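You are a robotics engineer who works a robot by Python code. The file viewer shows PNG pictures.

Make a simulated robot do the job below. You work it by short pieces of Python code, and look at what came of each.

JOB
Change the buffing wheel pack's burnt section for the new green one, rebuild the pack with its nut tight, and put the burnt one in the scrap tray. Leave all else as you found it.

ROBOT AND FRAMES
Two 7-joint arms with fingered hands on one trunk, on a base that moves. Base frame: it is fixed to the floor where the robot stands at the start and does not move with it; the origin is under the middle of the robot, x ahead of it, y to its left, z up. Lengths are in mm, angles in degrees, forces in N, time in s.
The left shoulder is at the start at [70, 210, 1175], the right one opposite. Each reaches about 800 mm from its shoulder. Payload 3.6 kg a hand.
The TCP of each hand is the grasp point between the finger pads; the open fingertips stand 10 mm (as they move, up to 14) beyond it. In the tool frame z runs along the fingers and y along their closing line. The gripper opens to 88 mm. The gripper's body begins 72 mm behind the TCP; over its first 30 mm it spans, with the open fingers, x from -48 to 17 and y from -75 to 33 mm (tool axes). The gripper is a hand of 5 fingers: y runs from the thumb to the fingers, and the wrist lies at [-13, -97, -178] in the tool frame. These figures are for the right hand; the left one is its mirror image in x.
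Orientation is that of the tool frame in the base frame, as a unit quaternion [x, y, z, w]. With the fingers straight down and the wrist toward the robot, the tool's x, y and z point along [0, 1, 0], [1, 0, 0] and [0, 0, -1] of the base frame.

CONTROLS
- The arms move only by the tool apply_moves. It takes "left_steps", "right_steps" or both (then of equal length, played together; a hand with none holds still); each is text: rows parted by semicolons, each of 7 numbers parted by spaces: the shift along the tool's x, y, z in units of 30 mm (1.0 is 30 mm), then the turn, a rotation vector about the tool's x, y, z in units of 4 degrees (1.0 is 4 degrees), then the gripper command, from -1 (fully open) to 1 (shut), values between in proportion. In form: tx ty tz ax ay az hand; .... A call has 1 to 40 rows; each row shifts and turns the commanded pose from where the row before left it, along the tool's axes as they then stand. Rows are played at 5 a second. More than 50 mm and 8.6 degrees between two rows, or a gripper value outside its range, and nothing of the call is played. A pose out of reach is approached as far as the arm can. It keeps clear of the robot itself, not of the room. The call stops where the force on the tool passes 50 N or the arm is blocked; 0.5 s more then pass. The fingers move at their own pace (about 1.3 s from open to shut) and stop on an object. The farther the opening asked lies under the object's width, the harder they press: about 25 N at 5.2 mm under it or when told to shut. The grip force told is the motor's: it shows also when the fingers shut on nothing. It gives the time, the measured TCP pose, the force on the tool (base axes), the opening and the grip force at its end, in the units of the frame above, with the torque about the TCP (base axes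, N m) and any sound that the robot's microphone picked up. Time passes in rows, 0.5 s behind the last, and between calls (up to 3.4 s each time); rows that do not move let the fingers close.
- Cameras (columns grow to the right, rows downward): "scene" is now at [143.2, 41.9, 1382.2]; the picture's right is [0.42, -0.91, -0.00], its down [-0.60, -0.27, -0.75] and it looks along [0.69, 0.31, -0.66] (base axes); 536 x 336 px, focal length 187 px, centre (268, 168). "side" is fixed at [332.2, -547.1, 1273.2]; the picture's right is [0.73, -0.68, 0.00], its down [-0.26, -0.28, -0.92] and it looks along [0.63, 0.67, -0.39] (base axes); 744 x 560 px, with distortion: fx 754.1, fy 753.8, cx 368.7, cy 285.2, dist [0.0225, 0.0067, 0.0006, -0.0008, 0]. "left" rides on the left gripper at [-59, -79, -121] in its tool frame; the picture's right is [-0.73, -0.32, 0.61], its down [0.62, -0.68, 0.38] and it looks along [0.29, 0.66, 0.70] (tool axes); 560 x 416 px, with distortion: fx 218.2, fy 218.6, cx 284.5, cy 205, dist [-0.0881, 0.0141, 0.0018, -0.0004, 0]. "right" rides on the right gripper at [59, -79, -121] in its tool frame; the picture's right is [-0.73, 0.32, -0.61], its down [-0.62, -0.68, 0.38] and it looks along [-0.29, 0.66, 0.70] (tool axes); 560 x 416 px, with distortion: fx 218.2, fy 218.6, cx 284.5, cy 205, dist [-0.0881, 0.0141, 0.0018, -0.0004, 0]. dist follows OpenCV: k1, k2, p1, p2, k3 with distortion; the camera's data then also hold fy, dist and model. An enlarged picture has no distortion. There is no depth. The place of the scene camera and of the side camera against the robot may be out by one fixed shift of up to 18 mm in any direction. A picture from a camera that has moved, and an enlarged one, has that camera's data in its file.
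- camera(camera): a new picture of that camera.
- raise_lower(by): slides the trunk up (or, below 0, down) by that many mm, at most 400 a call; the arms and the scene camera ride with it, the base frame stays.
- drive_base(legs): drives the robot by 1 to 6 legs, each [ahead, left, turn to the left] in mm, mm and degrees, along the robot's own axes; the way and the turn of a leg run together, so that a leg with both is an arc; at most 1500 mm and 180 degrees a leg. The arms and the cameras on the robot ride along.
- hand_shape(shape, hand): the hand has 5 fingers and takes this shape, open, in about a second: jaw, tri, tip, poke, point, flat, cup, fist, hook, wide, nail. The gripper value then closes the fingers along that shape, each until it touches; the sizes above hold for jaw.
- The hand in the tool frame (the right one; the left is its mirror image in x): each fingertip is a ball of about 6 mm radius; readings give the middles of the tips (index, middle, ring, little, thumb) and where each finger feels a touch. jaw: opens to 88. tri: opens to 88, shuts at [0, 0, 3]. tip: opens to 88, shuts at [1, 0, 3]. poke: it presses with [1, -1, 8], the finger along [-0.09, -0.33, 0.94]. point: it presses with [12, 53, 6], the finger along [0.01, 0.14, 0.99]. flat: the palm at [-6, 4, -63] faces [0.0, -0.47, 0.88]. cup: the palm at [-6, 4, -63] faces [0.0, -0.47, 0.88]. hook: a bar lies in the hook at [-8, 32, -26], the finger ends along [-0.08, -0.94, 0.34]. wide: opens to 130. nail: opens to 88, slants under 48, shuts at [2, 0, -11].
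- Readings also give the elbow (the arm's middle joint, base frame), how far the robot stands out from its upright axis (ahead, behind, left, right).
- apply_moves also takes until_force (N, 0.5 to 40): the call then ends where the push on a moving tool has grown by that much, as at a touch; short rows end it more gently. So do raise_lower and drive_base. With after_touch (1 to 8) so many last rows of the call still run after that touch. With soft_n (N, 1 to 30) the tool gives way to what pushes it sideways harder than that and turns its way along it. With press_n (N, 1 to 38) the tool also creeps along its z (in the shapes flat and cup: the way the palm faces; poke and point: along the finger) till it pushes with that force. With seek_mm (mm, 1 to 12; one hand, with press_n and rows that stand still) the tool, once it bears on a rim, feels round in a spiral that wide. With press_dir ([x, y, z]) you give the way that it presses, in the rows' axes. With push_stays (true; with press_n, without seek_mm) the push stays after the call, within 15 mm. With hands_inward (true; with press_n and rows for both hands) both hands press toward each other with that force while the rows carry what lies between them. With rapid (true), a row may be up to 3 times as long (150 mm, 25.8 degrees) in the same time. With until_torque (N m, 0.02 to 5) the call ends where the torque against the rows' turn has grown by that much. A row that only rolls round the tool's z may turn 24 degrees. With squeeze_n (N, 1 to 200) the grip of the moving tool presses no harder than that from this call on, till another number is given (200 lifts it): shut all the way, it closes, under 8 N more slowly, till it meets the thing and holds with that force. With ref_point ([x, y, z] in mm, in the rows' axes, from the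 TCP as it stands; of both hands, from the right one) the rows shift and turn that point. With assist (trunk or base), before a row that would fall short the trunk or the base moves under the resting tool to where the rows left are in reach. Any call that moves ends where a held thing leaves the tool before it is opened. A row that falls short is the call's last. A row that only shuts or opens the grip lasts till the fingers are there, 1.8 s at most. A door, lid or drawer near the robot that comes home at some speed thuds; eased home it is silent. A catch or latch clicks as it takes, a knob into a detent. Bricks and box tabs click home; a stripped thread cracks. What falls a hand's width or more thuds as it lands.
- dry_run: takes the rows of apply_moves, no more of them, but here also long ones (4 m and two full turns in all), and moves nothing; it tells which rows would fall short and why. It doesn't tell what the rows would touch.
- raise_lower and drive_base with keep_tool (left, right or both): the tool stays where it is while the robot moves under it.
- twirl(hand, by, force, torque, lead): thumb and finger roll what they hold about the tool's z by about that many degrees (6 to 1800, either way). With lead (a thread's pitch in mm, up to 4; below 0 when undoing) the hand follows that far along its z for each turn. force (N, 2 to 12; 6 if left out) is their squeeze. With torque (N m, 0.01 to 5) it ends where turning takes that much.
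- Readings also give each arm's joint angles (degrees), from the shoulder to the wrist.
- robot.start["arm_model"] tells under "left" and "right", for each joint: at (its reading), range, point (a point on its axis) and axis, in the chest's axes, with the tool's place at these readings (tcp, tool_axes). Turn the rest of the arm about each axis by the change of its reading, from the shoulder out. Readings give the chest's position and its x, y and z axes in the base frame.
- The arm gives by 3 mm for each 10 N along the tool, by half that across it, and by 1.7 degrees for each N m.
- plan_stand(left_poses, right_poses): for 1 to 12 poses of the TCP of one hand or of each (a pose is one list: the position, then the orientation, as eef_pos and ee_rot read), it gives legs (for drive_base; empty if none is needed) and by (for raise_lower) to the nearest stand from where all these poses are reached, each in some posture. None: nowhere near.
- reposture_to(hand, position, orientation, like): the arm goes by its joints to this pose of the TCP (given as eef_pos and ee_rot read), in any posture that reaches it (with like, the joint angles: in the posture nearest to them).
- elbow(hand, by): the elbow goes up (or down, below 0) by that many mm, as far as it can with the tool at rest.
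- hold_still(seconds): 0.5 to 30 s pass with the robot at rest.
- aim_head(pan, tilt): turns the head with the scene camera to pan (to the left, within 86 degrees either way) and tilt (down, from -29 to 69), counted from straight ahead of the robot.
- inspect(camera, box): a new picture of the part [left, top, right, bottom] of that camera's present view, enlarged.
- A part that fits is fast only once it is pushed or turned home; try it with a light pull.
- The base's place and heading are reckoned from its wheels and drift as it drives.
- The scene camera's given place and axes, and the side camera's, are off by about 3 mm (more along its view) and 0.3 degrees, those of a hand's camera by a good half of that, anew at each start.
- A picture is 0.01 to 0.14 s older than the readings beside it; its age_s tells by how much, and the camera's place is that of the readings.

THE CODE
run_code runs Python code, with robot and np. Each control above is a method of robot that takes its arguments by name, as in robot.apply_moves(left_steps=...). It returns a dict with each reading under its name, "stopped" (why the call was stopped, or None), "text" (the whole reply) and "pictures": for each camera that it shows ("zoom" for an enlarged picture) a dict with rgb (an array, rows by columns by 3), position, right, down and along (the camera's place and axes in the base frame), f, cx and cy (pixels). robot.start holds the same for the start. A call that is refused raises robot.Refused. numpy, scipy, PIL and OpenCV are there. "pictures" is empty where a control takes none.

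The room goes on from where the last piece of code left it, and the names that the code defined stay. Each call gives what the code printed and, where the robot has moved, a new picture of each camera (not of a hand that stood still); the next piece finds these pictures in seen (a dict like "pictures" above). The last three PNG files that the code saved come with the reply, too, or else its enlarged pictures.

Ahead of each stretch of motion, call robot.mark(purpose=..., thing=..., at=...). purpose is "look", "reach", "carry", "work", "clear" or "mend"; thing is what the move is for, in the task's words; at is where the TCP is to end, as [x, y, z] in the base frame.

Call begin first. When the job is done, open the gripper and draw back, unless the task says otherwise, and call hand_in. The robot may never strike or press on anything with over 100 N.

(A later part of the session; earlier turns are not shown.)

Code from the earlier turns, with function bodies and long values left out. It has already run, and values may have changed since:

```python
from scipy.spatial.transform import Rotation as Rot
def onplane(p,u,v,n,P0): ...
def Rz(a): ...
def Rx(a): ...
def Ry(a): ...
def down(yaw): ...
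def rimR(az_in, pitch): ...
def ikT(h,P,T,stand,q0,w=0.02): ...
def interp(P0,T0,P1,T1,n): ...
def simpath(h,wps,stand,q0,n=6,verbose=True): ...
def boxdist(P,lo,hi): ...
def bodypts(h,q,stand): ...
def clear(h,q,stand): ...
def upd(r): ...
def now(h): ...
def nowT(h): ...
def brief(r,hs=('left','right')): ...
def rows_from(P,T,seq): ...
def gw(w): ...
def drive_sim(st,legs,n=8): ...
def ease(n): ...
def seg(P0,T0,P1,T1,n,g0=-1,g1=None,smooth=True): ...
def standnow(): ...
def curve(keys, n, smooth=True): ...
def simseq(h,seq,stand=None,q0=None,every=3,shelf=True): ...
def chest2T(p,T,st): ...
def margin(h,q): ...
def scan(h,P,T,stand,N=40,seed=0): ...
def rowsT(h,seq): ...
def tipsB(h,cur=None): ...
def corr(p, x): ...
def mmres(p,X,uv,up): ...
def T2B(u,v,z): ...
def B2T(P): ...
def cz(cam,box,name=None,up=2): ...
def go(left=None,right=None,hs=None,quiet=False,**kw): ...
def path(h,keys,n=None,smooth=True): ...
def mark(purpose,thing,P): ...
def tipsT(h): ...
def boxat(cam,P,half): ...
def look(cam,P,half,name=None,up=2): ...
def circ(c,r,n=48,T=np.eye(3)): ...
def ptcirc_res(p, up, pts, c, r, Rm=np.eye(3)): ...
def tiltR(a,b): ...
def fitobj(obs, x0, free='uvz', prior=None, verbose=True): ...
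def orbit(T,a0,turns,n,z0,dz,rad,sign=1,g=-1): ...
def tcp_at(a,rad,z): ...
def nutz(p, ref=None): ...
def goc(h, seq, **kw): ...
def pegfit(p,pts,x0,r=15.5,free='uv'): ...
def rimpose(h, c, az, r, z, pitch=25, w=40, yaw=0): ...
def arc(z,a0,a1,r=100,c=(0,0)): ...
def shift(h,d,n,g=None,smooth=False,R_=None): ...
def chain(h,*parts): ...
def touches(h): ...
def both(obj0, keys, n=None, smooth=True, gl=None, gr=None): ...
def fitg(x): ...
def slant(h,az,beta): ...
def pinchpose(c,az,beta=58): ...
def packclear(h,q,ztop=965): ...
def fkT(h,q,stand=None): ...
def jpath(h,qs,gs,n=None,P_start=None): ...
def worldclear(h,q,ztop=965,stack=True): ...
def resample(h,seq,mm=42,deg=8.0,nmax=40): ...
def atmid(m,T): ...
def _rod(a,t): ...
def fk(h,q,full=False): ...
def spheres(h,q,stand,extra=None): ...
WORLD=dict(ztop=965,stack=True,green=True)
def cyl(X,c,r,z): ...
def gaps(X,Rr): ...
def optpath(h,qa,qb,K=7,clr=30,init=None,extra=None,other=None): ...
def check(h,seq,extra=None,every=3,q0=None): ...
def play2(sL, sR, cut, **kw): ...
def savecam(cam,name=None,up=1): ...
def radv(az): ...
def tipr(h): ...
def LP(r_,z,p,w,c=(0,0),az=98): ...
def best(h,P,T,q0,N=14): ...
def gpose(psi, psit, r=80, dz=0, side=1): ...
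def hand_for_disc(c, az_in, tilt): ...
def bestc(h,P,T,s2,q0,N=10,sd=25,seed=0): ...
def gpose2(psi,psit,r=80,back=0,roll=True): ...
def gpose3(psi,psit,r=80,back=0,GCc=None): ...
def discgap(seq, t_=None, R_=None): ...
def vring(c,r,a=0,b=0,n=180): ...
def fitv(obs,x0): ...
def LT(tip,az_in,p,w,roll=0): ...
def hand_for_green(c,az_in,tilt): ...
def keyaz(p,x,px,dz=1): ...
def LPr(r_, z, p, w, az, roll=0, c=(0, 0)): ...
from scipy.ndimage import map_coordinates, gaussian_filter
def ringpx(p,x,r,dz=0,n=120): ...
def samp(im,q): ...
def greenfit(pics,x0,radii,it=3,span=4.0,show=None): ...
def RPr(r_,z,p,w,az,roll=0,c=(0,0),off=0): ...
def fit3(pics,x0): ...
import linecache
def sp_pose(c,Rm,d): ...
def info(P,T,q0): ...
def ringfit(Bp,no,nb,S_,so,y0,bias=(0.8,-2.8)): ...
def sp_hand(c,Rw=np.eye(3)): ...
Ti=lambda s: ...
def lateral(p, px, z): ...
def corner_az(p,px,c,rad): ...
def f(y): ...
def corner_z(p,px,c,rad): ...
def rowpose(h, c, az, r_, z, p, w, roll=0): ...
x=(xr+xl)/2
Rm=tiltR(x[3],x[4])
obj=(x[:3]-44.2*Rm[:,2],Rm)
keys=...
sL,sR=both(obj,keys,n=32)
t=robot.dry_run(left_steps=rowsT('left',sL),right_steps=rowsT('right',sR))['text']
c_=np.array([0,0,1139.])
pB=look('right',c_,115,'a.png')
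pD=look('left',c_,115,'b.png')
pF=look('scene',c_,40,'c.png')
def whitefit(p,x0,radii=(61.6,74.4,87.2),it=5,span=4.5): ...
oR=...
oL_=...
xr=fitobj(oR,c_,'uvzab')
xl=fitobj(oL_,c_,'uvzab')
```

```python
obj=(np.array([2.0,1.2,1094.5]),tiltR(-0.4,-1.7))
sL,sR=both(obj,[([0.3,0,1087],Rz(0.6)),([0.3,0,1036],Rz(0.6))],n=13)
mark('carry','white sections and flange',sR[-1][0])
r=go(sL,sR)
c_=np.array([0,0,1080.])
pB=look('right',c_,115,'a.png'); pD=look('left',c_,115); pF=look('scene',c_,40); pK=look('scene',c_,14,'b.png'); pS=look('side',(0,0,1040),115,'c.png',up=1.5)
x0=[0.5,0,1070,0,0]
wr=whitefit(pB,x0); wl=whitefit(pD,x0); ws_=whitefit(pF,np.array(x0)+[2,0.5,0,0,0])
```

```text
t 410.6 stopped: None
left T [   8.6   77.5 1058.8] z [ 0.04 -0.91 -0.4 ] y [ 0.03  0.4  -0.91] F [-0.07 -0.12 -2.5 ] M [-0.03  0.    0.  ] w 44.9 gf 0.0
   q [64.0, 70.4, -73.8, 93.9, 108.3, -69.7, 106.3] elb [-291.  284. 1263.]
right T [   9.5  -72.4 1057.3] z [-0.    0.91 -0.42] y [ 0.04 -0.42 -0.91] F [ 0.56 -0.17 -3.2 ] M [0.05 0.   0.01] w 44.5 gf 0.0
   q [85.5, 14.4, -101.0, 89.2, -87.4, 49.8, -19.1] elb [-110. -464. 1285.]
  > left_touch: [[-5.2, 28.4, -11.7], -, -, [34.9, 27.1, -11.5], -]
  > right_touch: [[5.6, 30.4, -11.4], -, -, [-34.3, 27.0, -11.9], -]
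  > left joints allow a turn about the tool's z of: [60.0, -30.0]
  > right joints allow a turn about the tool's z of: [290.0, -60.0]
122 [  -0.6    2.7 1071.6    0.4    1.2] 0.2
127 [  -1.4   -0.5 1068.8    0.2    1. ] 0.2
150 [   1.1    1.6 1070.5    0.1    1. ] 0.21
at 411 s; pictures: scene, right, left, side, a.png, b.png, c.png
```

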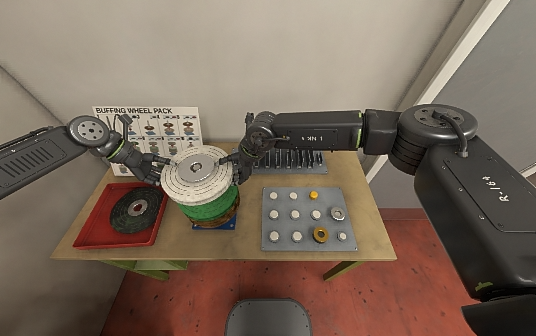

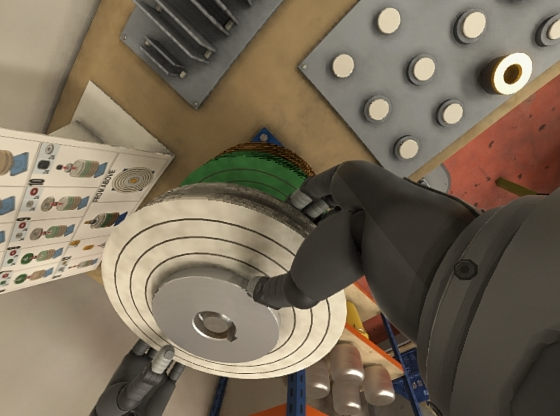

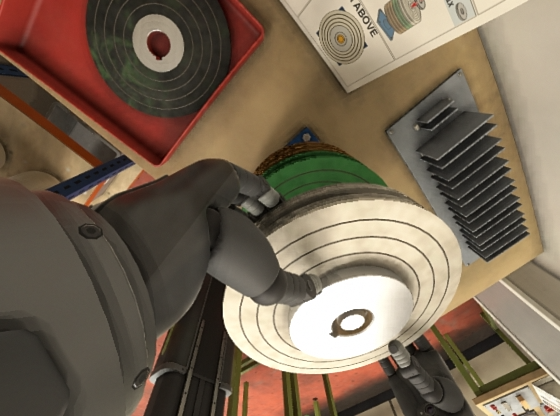

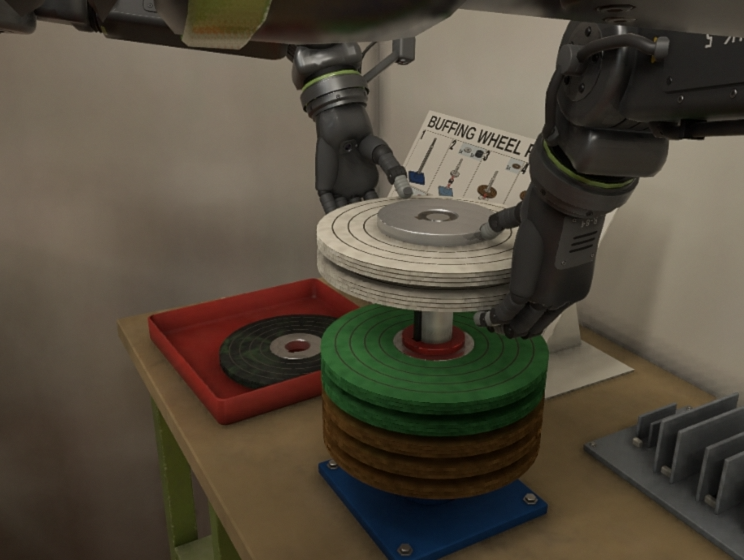

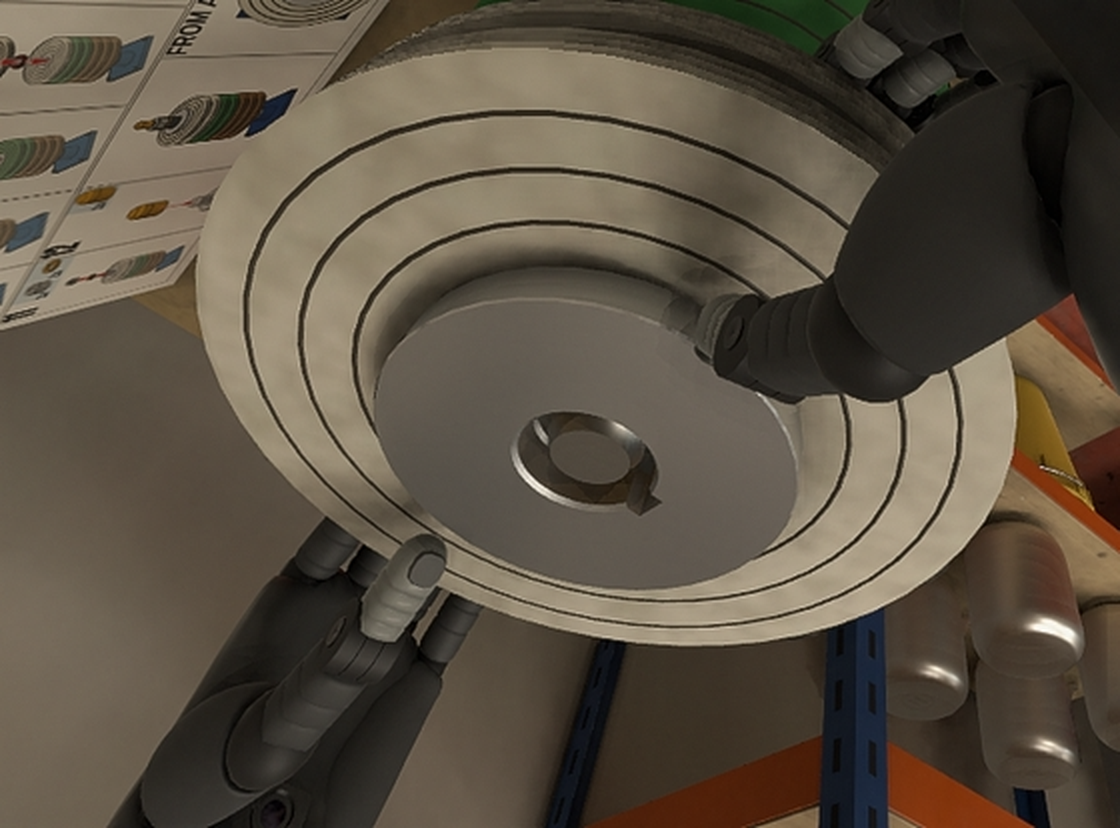

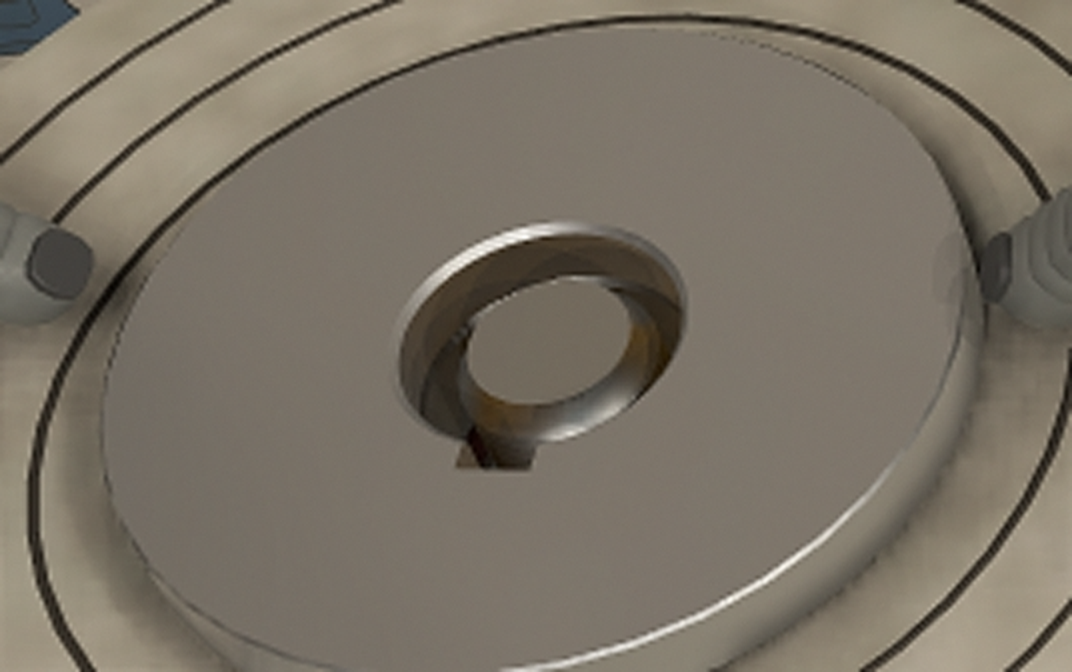

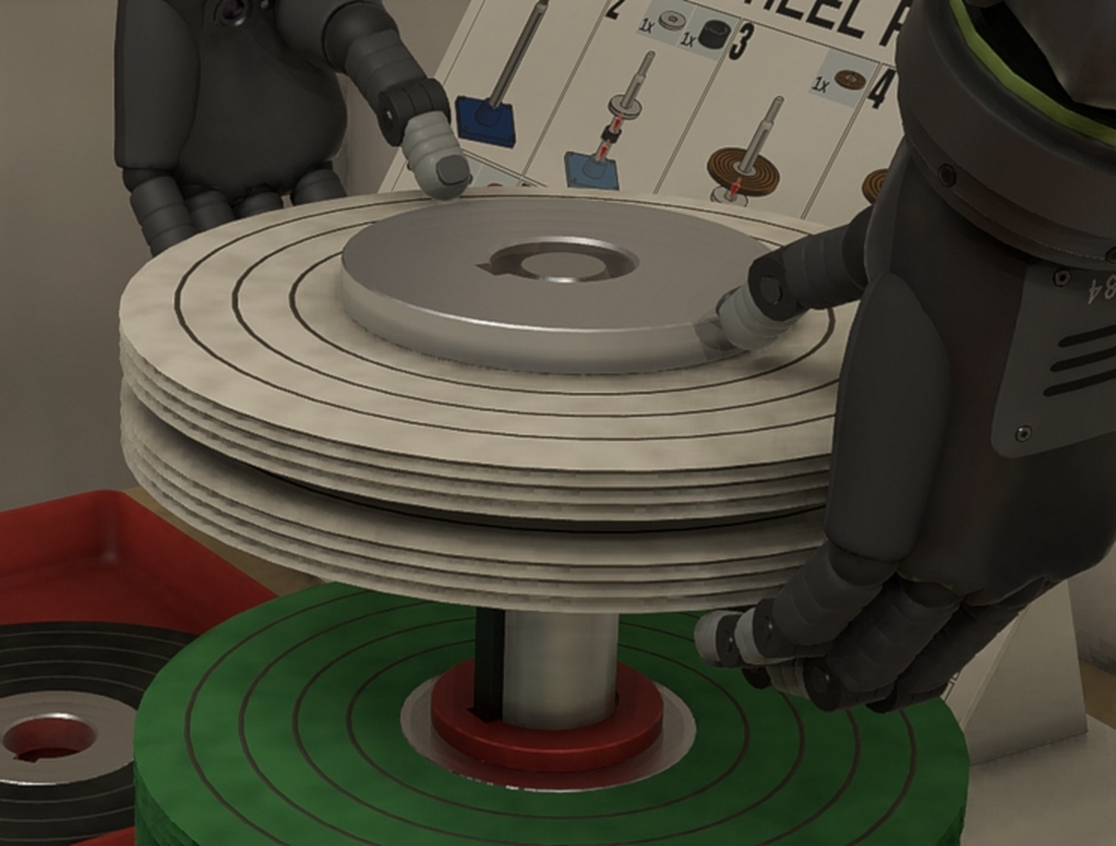

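```python
fl=[(103,420),(125,310),(200,215),(330,115),(480,52),(650,28),(800,55),(900,130),(955,240),(950,360),(890,470),(780,565),(650,635),(510,668),(150,570),(112,500)]
xf=fitobj([(pK,2,fl,49.7,0)],[ws_[0],ws_[1],1081,0.1,1.0],'uvz')
a1,a2=keyaz(pK,xf,(454,469),0)[0],keyaz(pK,xf,(530,471),0)[0]; ka=(a1%360+a2%360)/2; print(a1,a2,ka)
dy=float(np.clip(179.7-ka,-2,2))
obj=(np.array([-0.6,1.5,1036.5]),tiltR(0.2,0.7))
sL,sR=both(obj,[([0.2,0.1,1033],Rz(dy)),([0.2,0.1,996],Rz(dy))],n=12,smooth=False)
mark('carry','white sections and flange',sR[-1][0])
r=go(sL,sR,until_force=4)
print(tipsT('left')[:4,2],tipsT('right')[:4,2])
c_=np.array([0,0,1040.])
pB=look('right',c_,115,'a.png'); pF=look('scene',c_,40,'b.png'); pS=look('side',(0,0,1010),115,'c.png',up=1.5)
x0=[0.5,0,1030,0,0]
wr=whitefit(pB,x0); ws_=whitefit(pF,np.array(x0)+[2,0.5,0,0,0])
```

```text
fit [   0.74    1.45 1081.18    0.1     1.  ] rms 0.36
167.0 -168.4 179.3
t 413.7 stopped: None
left T [   6.2   76.6 1018.4] z [ 0.04 -0.92 -0.4 ] y [ 0.04  0.4  -0.92] F [-0.78  0.22 -2.5 ] M [-0.04 -0.01 -0.01] w 45.0 gf 0.1
   q [59.7, 68.5, -74.8, 91.2, 107.4, -65.0, 103.1] elb [-291.  279. 1250.]
right T [  12.9  -73.8 1018.1] z [-0.    0.91 -0.42] y [ 0.05 -0.42 -0.91] F [-1.09  0.25 -2.  ] M [ 0.04 -0.    0.02] w 44.5 gf 0.1
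   q [81.4, 13.4, -103.0, 86.1, -90.2, 46.7, -20.8] elb [-110. -459. 1260.]
  > left_touch: [[-5.8, 29.0, -12.0], -, -, [34.8, 27.0, -11.0], -]
  > right_touch: [[6.1, 29.1, -12.5], -, -, [-35.5, 27.3, -12.1], -]
  > left joints allow a turn about the tool's z of: [60.0, -30.0]
  > right joints allow a turn about the tool's z of: [80.0, -60.0]
[991.04 990.04 990.42 992.21] [991.65 990.27 990.28 992.22]
119 [  -0.4    1.3 1030.9    0.     0.1] 0.2
156 [   1.4    0.6 1030.3   -0.2    0. ] 0.21
at 414 s; pictures: scene, right, left, side, a.png, b.png, c.png
```

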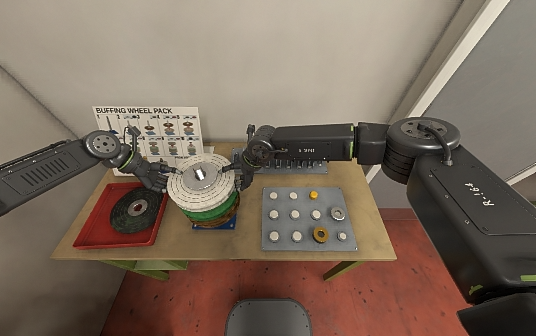

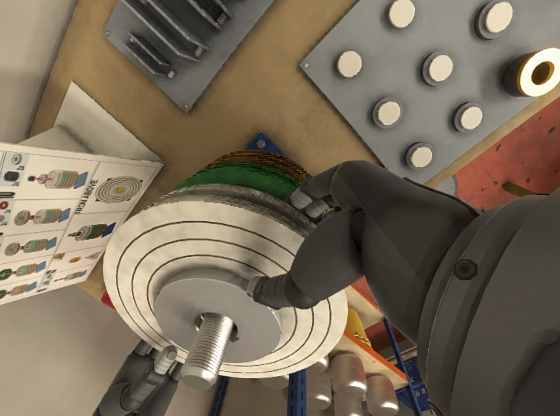

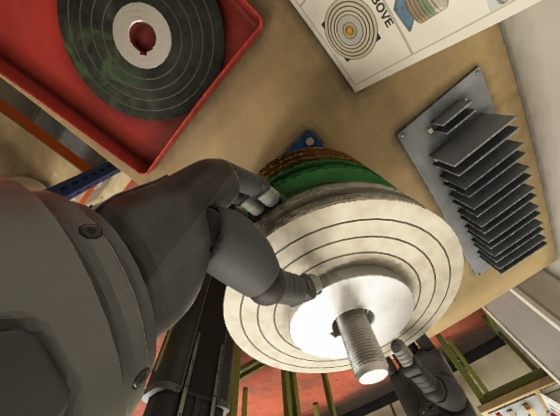

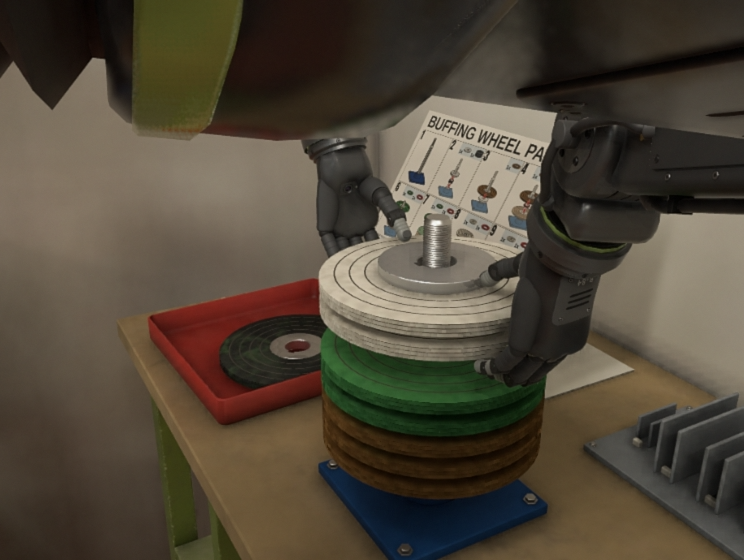

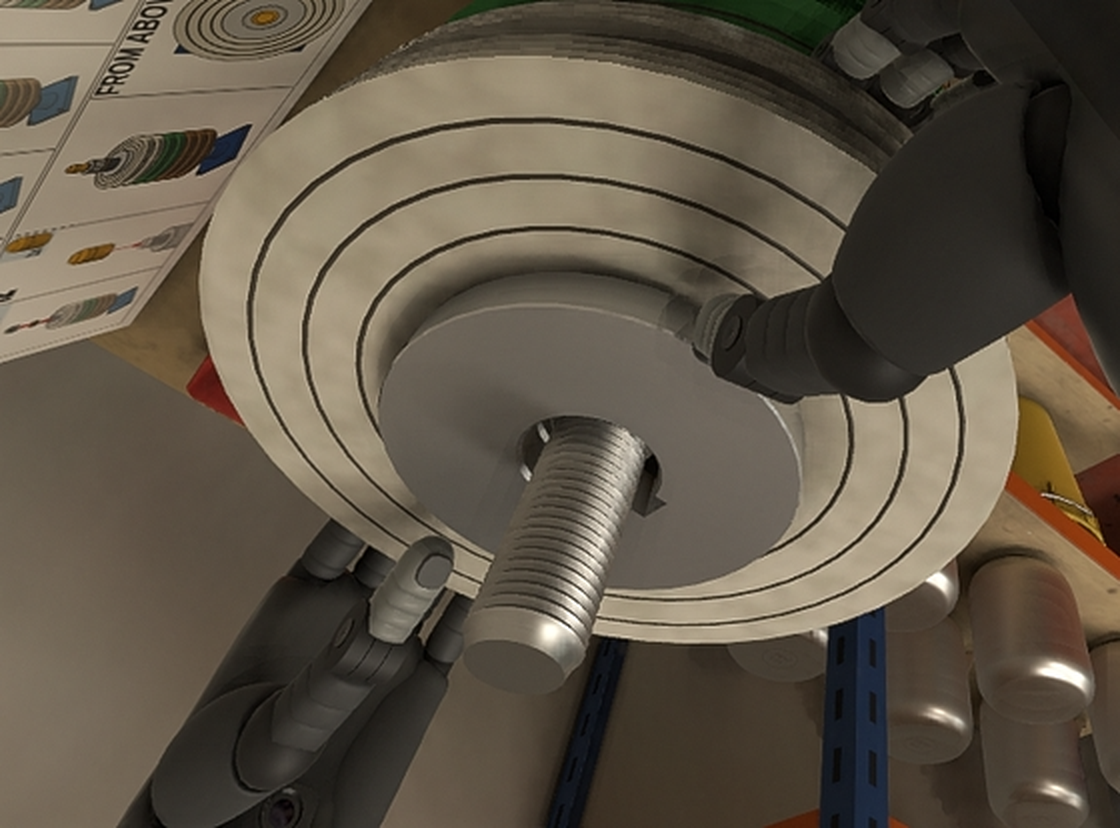

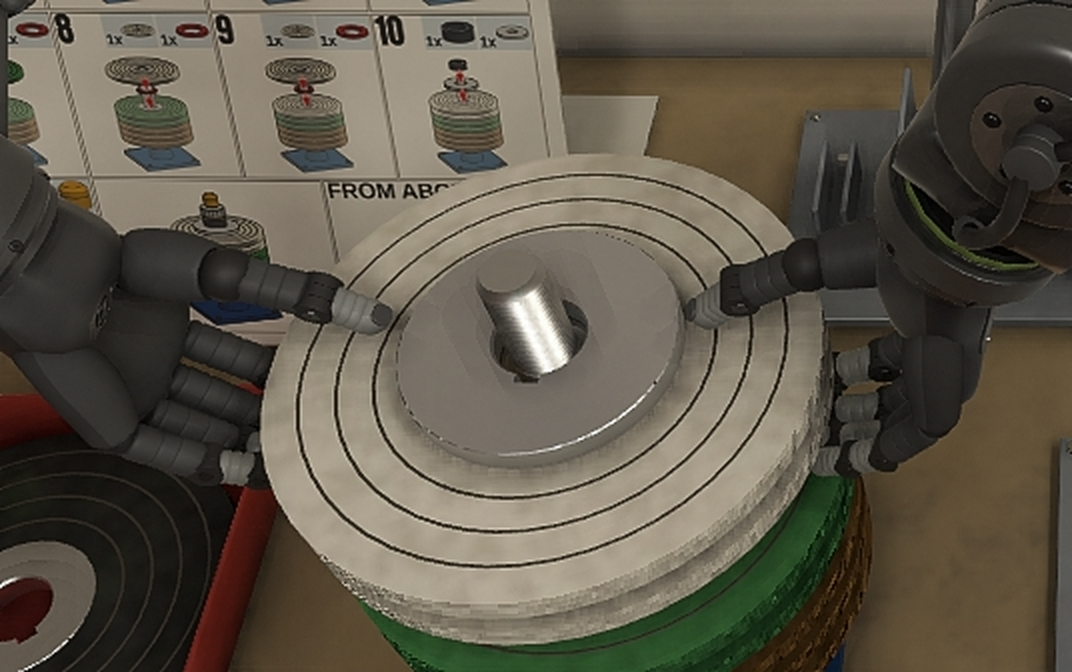

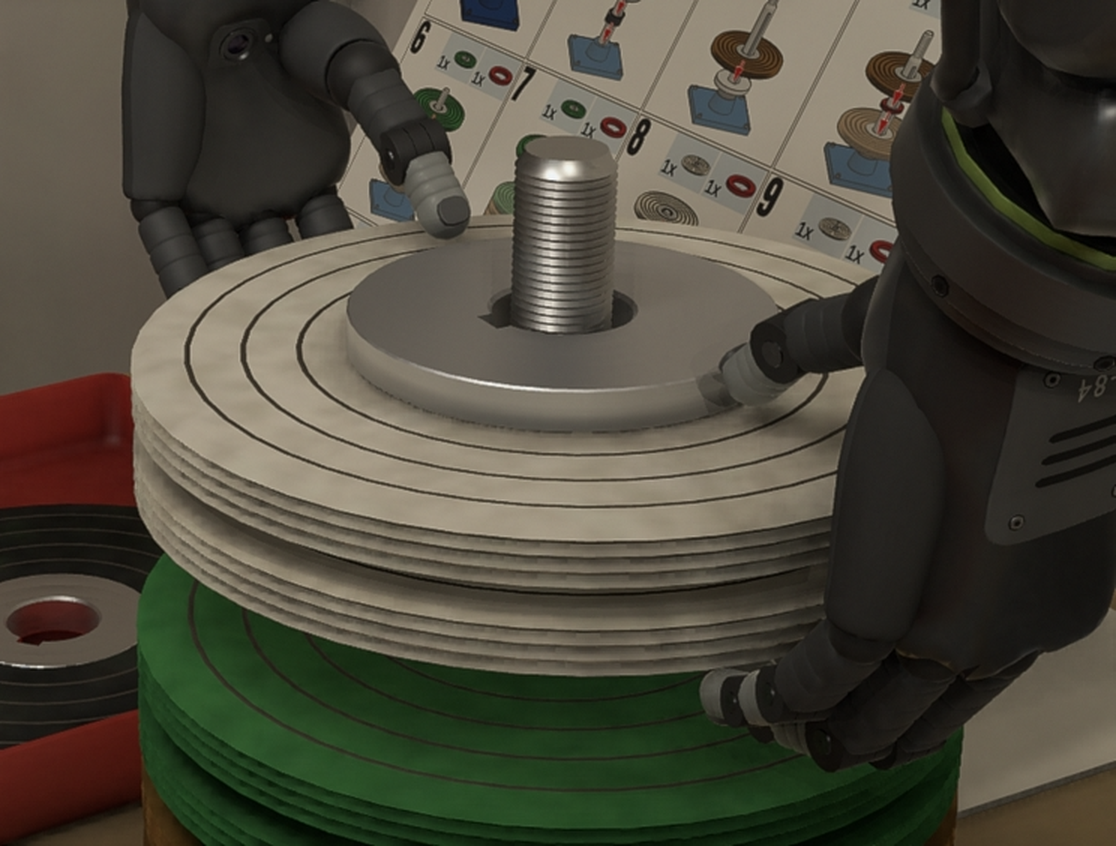

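```python
tL=tipsT('left'); tR=tipsT('right')
aL=np.degrees(np.arctan2(tL[1,1],tL[1,0])); aR=np.degrees(np.arctan2(tR[1,1],tR[1,0])); rL=np.hypot(*tL[1,:2]); rR=np.hypot(*tR[1,:2]); print(aL,aR,rL,rR)
def rollof(h,az): 
    v=np.degrees(Rot.from_matrix(rimR(az+180,24).T@nowT(h)[1]).as_rotvec()); return v
vL,vR=rollof('left',aL),rollof('right',aR); print(vL,vR)
def RP2(h,az,r_,z,p,w,v,s):
    P,T,g=rowpose(h,(0,0),az,r_,z,p,w); sx=1 if h=='right' else -1; tip=P+T@np.array([-9*sx,w/2+5.5,2.6])
    T=T@Rot.from_rotvec(np.radians(v*(1-s))).as_matrix(); return (tip-T@np.array([-9*sx,w/2+5.5,2.6]),T,g)
sL=[];sR=[]
for s_ in ease(8):
    sL.append(RP2('left',aL+2*s_,rL+(93-rL)*s_,990+(974.5-990)*s_,24+5*s_,45+7*s_,vL,s_)); sR.append(RP2('right',aR+2*s_,rR+(93-rR)*s_,990.3+(974-990.3)*s_,24+5*s_,45+7*s_,vR,s_))
for r_,z in ((97,972.5),(102,971),(108,970.3),(120,970.3)):
    sL.append(rowpose('left',(0,0),aL+2,r_,z+0.5,29,52)); sR.append(rowpose('right',(0,0),aR+2,r_,z,29,52))
check('left',sL,every=6); check('right',sR,every=6)
mark('carry','white sections and flange',sR[-5][0])
r=go(sL,sR)
c_=np.array([0,0,1014.])
pB=look('right',c_,115,'a.png'); pF=look('scene',c_,40,'b.png'); pS=look('side',(0,0,990),115,'c.png',up=1.5)
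x0=[0.5,0,1004,0,0]
wr=whitefit(pB,x0); ws_=whitefit(pF,np.array(x0)+[2,0.5,0,0,0])
```

```text
91.34594811280513 -86.16535914844636 84.93005451066468 83.11080876867099
[ 0.47 -0.83  2.63] [-0.75  3.38 -1.39]
5 [   5.   80. 1006.] e 0.0 q [ 61.  67. -77.  91. 103. -66. 109.] dq 1 gap -10 (0, 13)
11 [   3.  107. 1000.] e 0.0 q [ 60.  69. -77.  88. 104. -67. 105.] dq 2 gap 17 (0, 13)
5 [  16.  -78. 1005.] e 0.0 q [  80.   11. -102.   79.  -84.   52.  -31.] dq 1 gap -10 (0, 13)
11 [  20. -106.  999.] e 0.0 q [  80.   14. -102.   80.  -84.   53.  -34.] dq 1 gap 17 (0, 13)
t 417.7 stopped: None
left T [  4.  104.4 999.8] z [ 0.06 -0.88 -0.48] y [-0.02  0.48 -0.88] F [ 0.27  0.99 -0.3 ] M [0.03 0.01 0.  ] w 50.3 gf 0.0
   q [59.5, 69.3, -75.8, 89.5, 103.3, -66.7, 105.7] elb [-295.  282. 1254.]
right T [  18.7 -109.2  998. ] z [-0.09  0.87 -0.48] y [ 0.05 -0.48 -0.88] F [0.46 0.22 0.  ] M [ 0.01  0.04 -0.02] w 49.8 gf 0.1
   q [80.1, 15.3, -102.6, 82.0, -84.5, 52.7, -33.1] elb [-116. -468. 1252.]
  > left joints allow a turn about the tool's z of: [60.0, -30.0]
  > right joints allow a turn about the tool's z of: [60.0, -70.0]
141 [   0.2    2.3 1004.6    0.2    0.2] 0.21
171 [   1.2    0.8 1003.7   -0.1    0. ] 0.22
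at 418 s; pictures: scene, right, left, side, a.png, b.png, c.png
```

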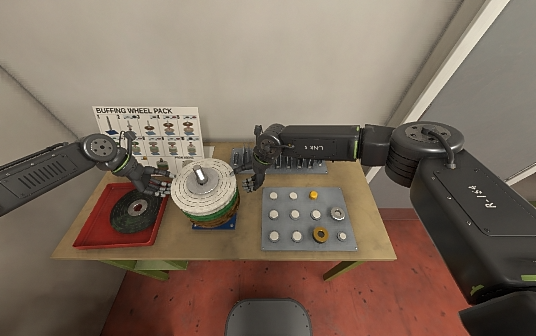

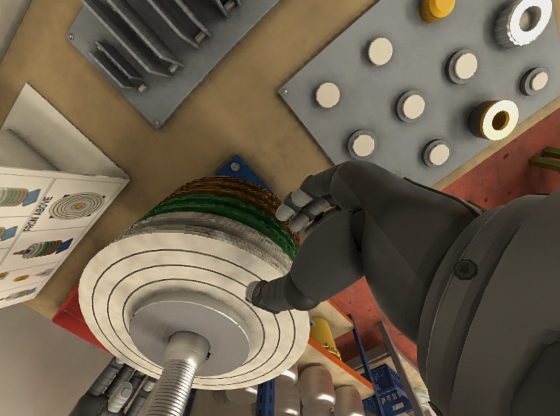

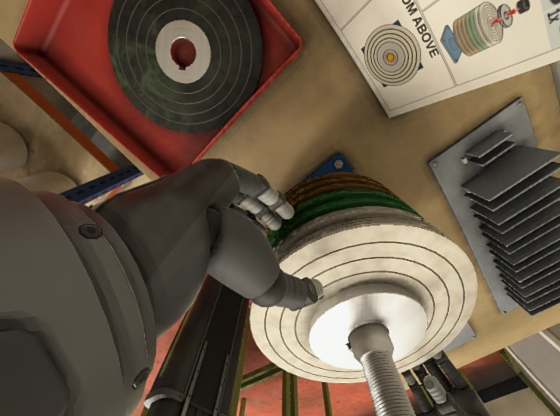

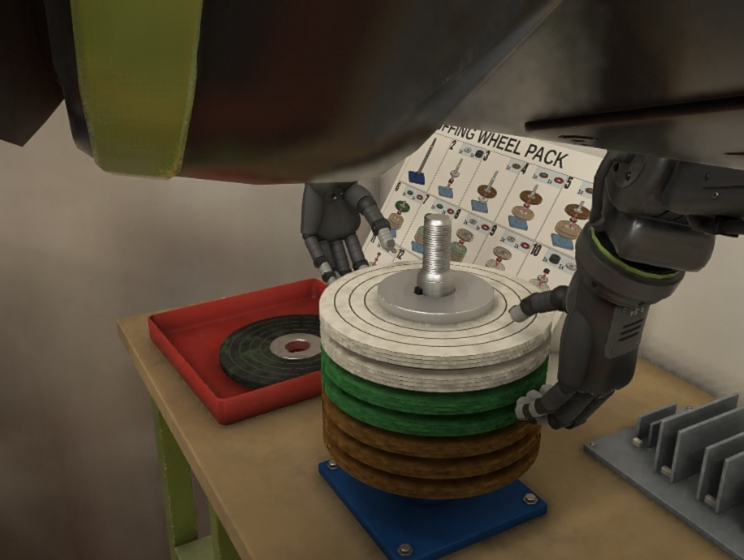

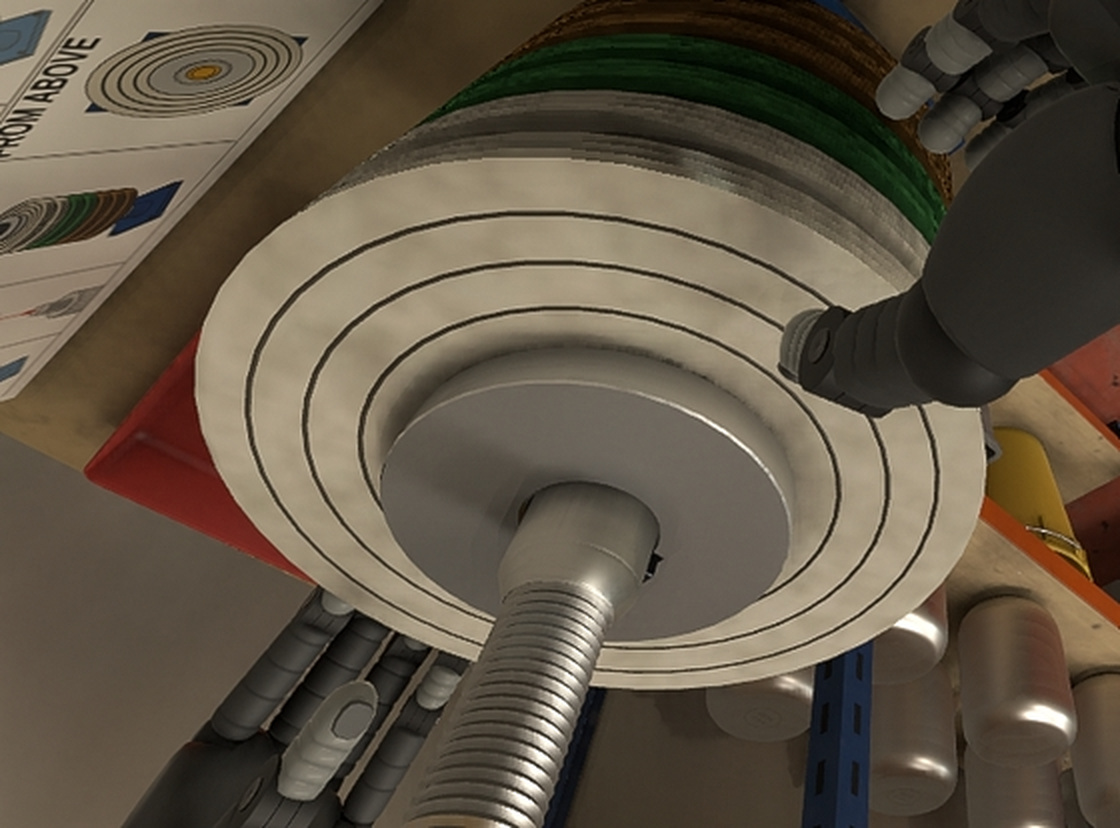

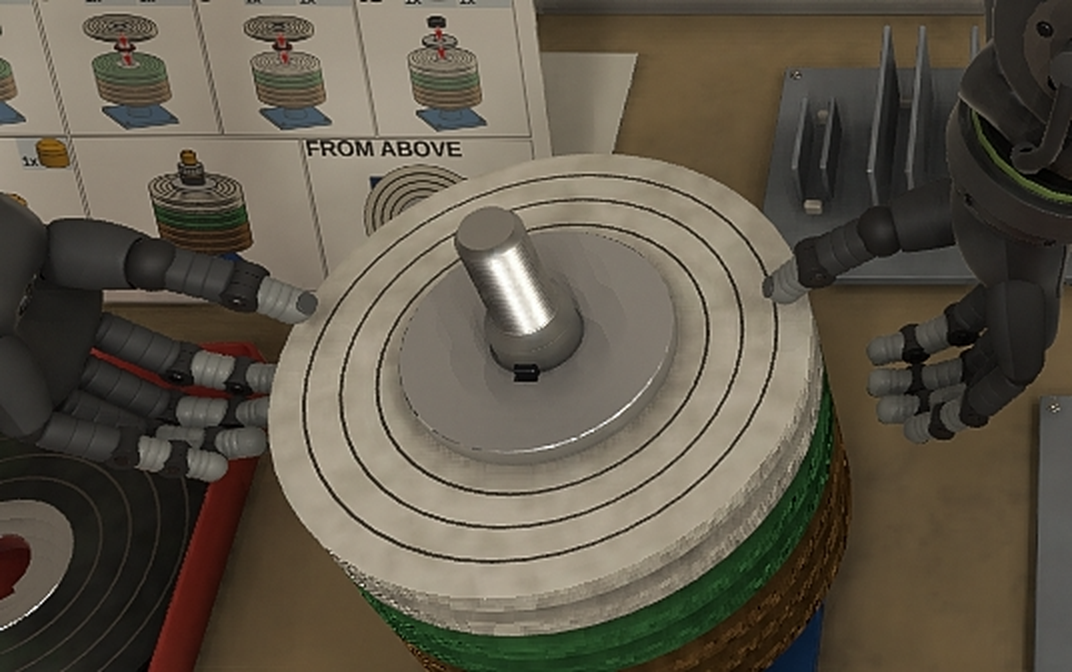

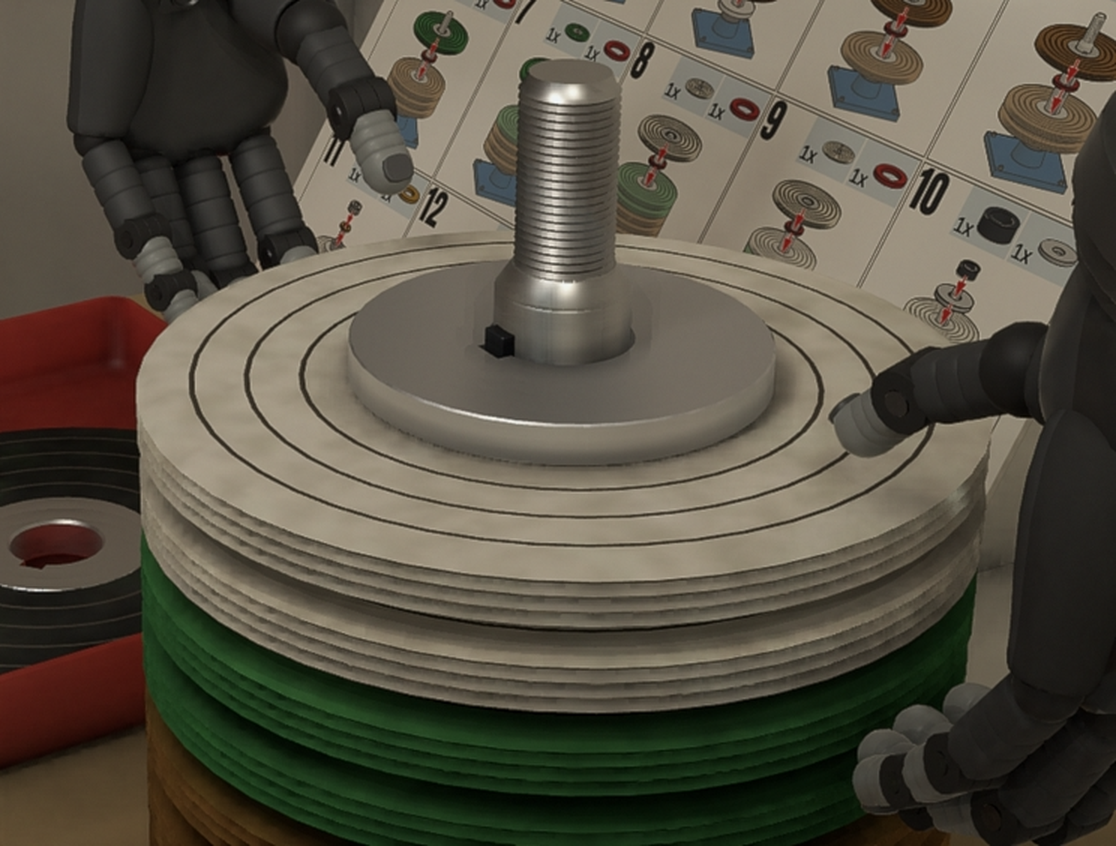

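```python
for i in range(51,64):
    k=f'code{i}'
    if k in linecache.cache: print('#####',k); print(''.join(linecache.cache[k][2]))
pF=look('scene',(-70,-430,830),45,'a.png'); pB=look('right',(-108,-390,840),45,'b.png')
```

```text
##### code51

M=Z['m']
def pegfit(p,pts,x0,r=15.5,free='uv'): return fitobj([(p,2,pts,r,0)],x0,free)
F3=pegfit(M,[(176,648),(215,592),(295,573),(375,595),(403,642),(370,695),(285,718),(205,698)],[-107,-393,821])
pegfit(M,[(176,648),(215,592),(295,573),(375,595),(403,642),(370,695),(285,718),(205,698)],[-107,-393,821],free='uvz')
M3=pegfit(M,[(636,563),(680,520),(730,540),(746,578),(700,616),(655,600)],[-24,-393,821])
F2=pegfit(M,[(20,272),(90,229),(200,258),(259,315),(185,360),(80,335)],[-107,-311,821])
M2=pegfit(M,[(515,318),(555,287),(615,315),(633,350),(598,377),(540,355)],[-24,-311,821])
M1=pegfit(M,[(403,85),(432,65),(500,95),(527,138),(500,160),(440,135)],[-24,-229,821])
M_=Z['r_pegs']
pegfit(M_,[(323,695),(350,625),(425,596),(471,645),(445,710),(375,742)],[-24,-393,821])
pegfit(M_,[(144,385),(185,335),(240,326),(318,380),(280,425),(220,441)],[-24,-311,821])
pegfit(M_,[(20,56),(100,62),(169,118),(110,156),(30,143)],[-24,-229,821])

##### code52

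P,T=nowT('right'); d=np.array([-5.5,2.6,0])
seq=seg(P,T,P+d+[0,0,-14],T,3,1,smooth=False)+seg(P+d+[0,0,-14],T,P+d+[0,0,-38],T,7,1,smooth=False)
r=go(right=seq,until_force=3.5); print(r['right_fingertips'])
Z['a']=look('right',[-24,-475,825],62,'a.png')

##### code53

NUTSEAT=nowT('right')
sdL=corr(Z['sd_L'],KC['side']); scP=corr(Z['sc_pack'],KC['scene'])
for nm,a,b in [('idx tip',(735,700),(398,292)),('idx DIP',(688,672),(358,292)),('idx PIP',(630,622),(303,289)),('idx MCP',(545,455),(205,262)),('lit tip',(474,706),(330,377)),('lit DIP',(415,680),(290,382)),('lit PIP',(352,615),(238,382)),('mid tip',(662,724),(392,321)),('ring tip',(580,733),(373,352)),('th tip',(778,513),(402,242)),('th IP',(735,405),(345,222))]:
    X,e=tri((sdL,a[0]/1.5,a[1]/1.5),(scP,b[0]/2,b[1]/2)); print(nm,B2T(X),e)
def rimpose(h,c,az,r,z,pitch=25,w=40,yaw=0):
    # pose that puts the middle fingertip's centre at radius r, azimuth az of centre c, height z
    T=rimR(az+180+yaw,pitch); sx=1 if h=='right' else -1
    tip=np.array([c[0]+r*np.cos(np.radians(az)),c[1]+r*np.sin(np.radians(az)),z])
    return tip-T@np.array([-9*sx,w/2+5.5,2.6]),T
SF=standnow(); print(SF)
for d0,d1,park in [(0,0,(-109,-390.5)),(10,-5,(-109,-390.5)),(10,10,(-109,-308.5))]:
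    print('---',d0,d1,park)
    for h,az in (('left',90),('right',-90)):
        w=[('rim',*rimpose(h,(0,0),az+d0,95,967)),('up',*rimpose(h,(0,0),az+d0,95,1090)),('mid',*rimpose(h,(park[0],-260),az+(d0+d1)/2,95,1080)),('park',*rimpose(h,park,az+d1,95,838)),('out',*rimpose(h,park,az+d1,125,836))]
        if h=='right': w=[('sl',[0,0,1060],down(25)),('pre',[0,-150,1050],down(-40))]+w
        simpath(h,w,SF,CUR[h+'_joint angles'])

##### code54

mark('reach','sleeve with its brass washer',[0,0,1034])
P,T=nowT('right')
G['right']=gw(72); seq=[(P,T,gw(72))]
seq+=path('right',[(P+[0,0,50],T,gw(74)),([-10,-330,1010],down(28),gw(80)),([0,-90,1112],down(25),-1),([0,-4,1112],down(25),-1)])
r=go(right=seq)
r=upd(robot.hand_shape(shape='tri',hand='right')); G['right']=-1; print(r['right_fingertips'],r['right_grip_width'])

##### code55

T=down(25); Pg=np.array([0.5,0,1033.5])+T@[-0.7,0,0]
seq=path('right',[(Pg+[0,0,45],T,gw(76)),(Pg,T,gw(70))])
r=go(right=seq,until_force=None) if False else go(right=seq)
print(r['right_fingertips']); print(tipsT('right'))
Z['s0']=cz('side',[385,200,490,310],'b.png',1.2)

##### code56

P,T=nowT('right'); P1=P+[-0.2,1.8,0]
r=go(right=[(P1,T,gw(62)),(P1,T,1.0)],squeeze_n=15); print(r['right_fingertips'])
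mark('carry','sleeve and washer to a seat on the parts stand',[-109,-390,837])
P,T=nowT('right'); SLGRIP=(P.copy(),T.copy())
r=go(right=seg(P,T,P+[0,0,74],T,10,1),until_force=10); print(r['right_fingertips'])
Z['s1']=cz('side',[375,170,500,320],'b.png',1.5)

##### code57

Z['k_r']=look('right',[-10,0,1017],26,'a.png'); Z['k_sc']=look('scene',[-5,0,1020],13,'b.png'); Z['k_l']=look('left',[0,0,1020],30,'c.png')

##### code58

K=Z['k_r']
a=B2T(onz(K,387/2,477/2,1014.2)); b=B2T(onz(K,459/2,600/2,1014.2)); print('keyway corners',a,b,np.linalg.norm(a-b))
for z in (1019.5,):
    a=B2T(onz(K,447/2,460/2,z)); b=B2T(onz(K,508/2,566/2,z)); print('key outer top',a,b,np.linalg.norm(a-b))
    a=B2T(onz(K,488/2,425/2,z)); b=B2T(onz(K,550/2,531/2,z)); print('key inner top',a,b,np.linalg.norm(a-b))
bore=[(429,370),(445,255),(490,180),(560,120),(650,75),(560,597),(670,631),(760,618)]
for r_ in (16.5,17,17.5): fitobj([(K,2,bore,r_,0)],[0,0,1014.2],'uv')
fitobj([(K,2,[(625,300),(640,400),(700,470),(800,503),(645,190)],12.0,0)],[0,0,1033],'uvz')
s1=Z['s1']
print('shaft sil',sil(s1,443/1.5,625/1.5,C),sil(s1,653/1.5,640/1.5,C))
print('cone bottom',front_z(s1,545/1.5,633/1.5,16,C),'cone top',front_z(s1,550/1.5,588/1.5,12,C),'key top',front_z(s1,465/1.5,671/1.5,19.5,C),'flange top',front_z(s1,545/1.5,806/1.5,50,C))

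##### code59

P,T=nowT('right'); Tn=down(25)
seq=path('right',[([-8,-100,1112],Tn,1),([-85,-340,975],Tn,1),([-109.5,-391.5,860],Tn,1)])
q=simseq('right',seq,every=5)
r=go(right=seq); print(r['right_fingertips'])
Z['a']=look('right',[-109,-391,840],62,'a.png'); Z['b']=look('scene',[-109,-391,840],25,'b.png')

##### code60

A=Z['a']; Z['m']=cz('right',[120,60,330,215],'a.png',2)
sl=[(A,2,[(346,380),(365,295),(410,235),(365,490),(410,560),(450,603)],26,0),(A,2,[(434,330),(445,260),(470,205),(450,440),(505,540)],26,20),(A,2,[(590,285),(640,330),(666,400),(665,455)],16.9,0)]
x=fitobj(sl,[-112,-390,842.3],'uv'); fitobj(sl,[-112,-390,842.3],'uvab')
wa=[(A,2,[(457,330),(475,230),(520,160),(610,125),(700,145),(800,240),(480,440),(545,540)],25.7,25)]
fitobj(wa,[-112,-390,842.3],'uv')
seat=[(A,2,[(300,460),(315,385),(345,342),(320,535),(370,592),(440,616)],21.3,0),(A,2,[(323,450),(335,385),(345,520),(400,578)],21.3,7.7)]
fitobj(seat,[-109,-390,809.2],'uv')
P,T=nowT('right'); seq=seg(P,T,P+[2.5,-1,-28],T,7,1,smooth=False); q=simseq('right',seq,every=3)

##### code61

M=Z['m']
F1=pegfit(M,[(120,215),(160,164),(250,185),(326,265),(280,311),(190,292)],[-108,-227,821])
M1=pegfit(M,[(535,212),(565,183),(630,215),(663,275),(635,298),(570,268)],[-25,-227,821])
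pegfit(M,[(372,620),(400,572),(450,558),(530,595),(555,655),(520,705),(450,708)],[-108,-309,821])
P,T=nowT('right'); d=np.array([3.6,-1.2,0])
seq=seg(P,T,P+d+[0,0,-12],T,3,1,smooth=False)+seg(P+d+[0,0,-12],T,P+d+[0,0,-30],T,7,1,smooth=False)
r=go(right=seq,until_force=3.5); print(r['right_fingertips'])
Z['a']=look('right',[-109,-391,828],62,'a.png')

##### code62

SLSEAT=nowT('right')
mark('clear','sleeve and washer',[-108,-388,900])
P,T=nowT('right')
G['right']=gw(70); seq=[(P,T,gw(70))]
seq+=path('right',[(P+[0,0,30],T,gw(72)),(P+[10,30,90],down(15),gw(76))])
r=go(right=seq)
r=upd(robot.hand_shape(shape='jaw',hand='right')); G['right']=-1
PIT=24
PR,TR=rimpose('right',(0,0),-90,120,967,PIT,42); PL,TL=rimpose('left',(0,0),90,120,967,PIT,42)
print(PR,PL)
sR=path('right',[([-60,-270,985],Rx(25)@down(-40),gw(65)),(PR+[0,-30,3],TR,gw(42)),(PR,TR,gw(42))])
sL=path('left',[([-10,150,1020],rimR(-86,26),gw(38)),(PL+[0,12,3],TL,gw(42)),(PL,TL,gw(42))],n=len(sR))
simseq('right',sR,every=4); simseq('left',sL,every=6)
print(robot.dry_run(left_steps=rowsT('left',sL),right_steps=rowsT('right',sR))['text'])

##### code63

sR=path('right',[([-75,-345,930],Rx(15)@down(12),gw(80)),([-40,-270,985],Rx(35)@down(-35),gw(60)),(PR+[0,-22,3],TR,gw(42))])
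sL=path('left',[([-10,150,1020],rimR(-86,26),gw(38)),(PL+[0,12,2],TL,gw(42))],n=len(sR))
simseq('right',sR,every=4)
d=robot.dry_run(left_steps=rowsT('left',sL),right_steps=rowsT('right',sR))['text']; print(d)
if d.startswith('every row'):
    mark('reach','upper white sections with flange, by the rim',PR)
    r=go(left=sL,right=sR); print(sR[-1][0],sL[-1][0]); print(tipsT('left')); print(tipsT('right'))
at 418 s; pictures: a.png, b.png
```

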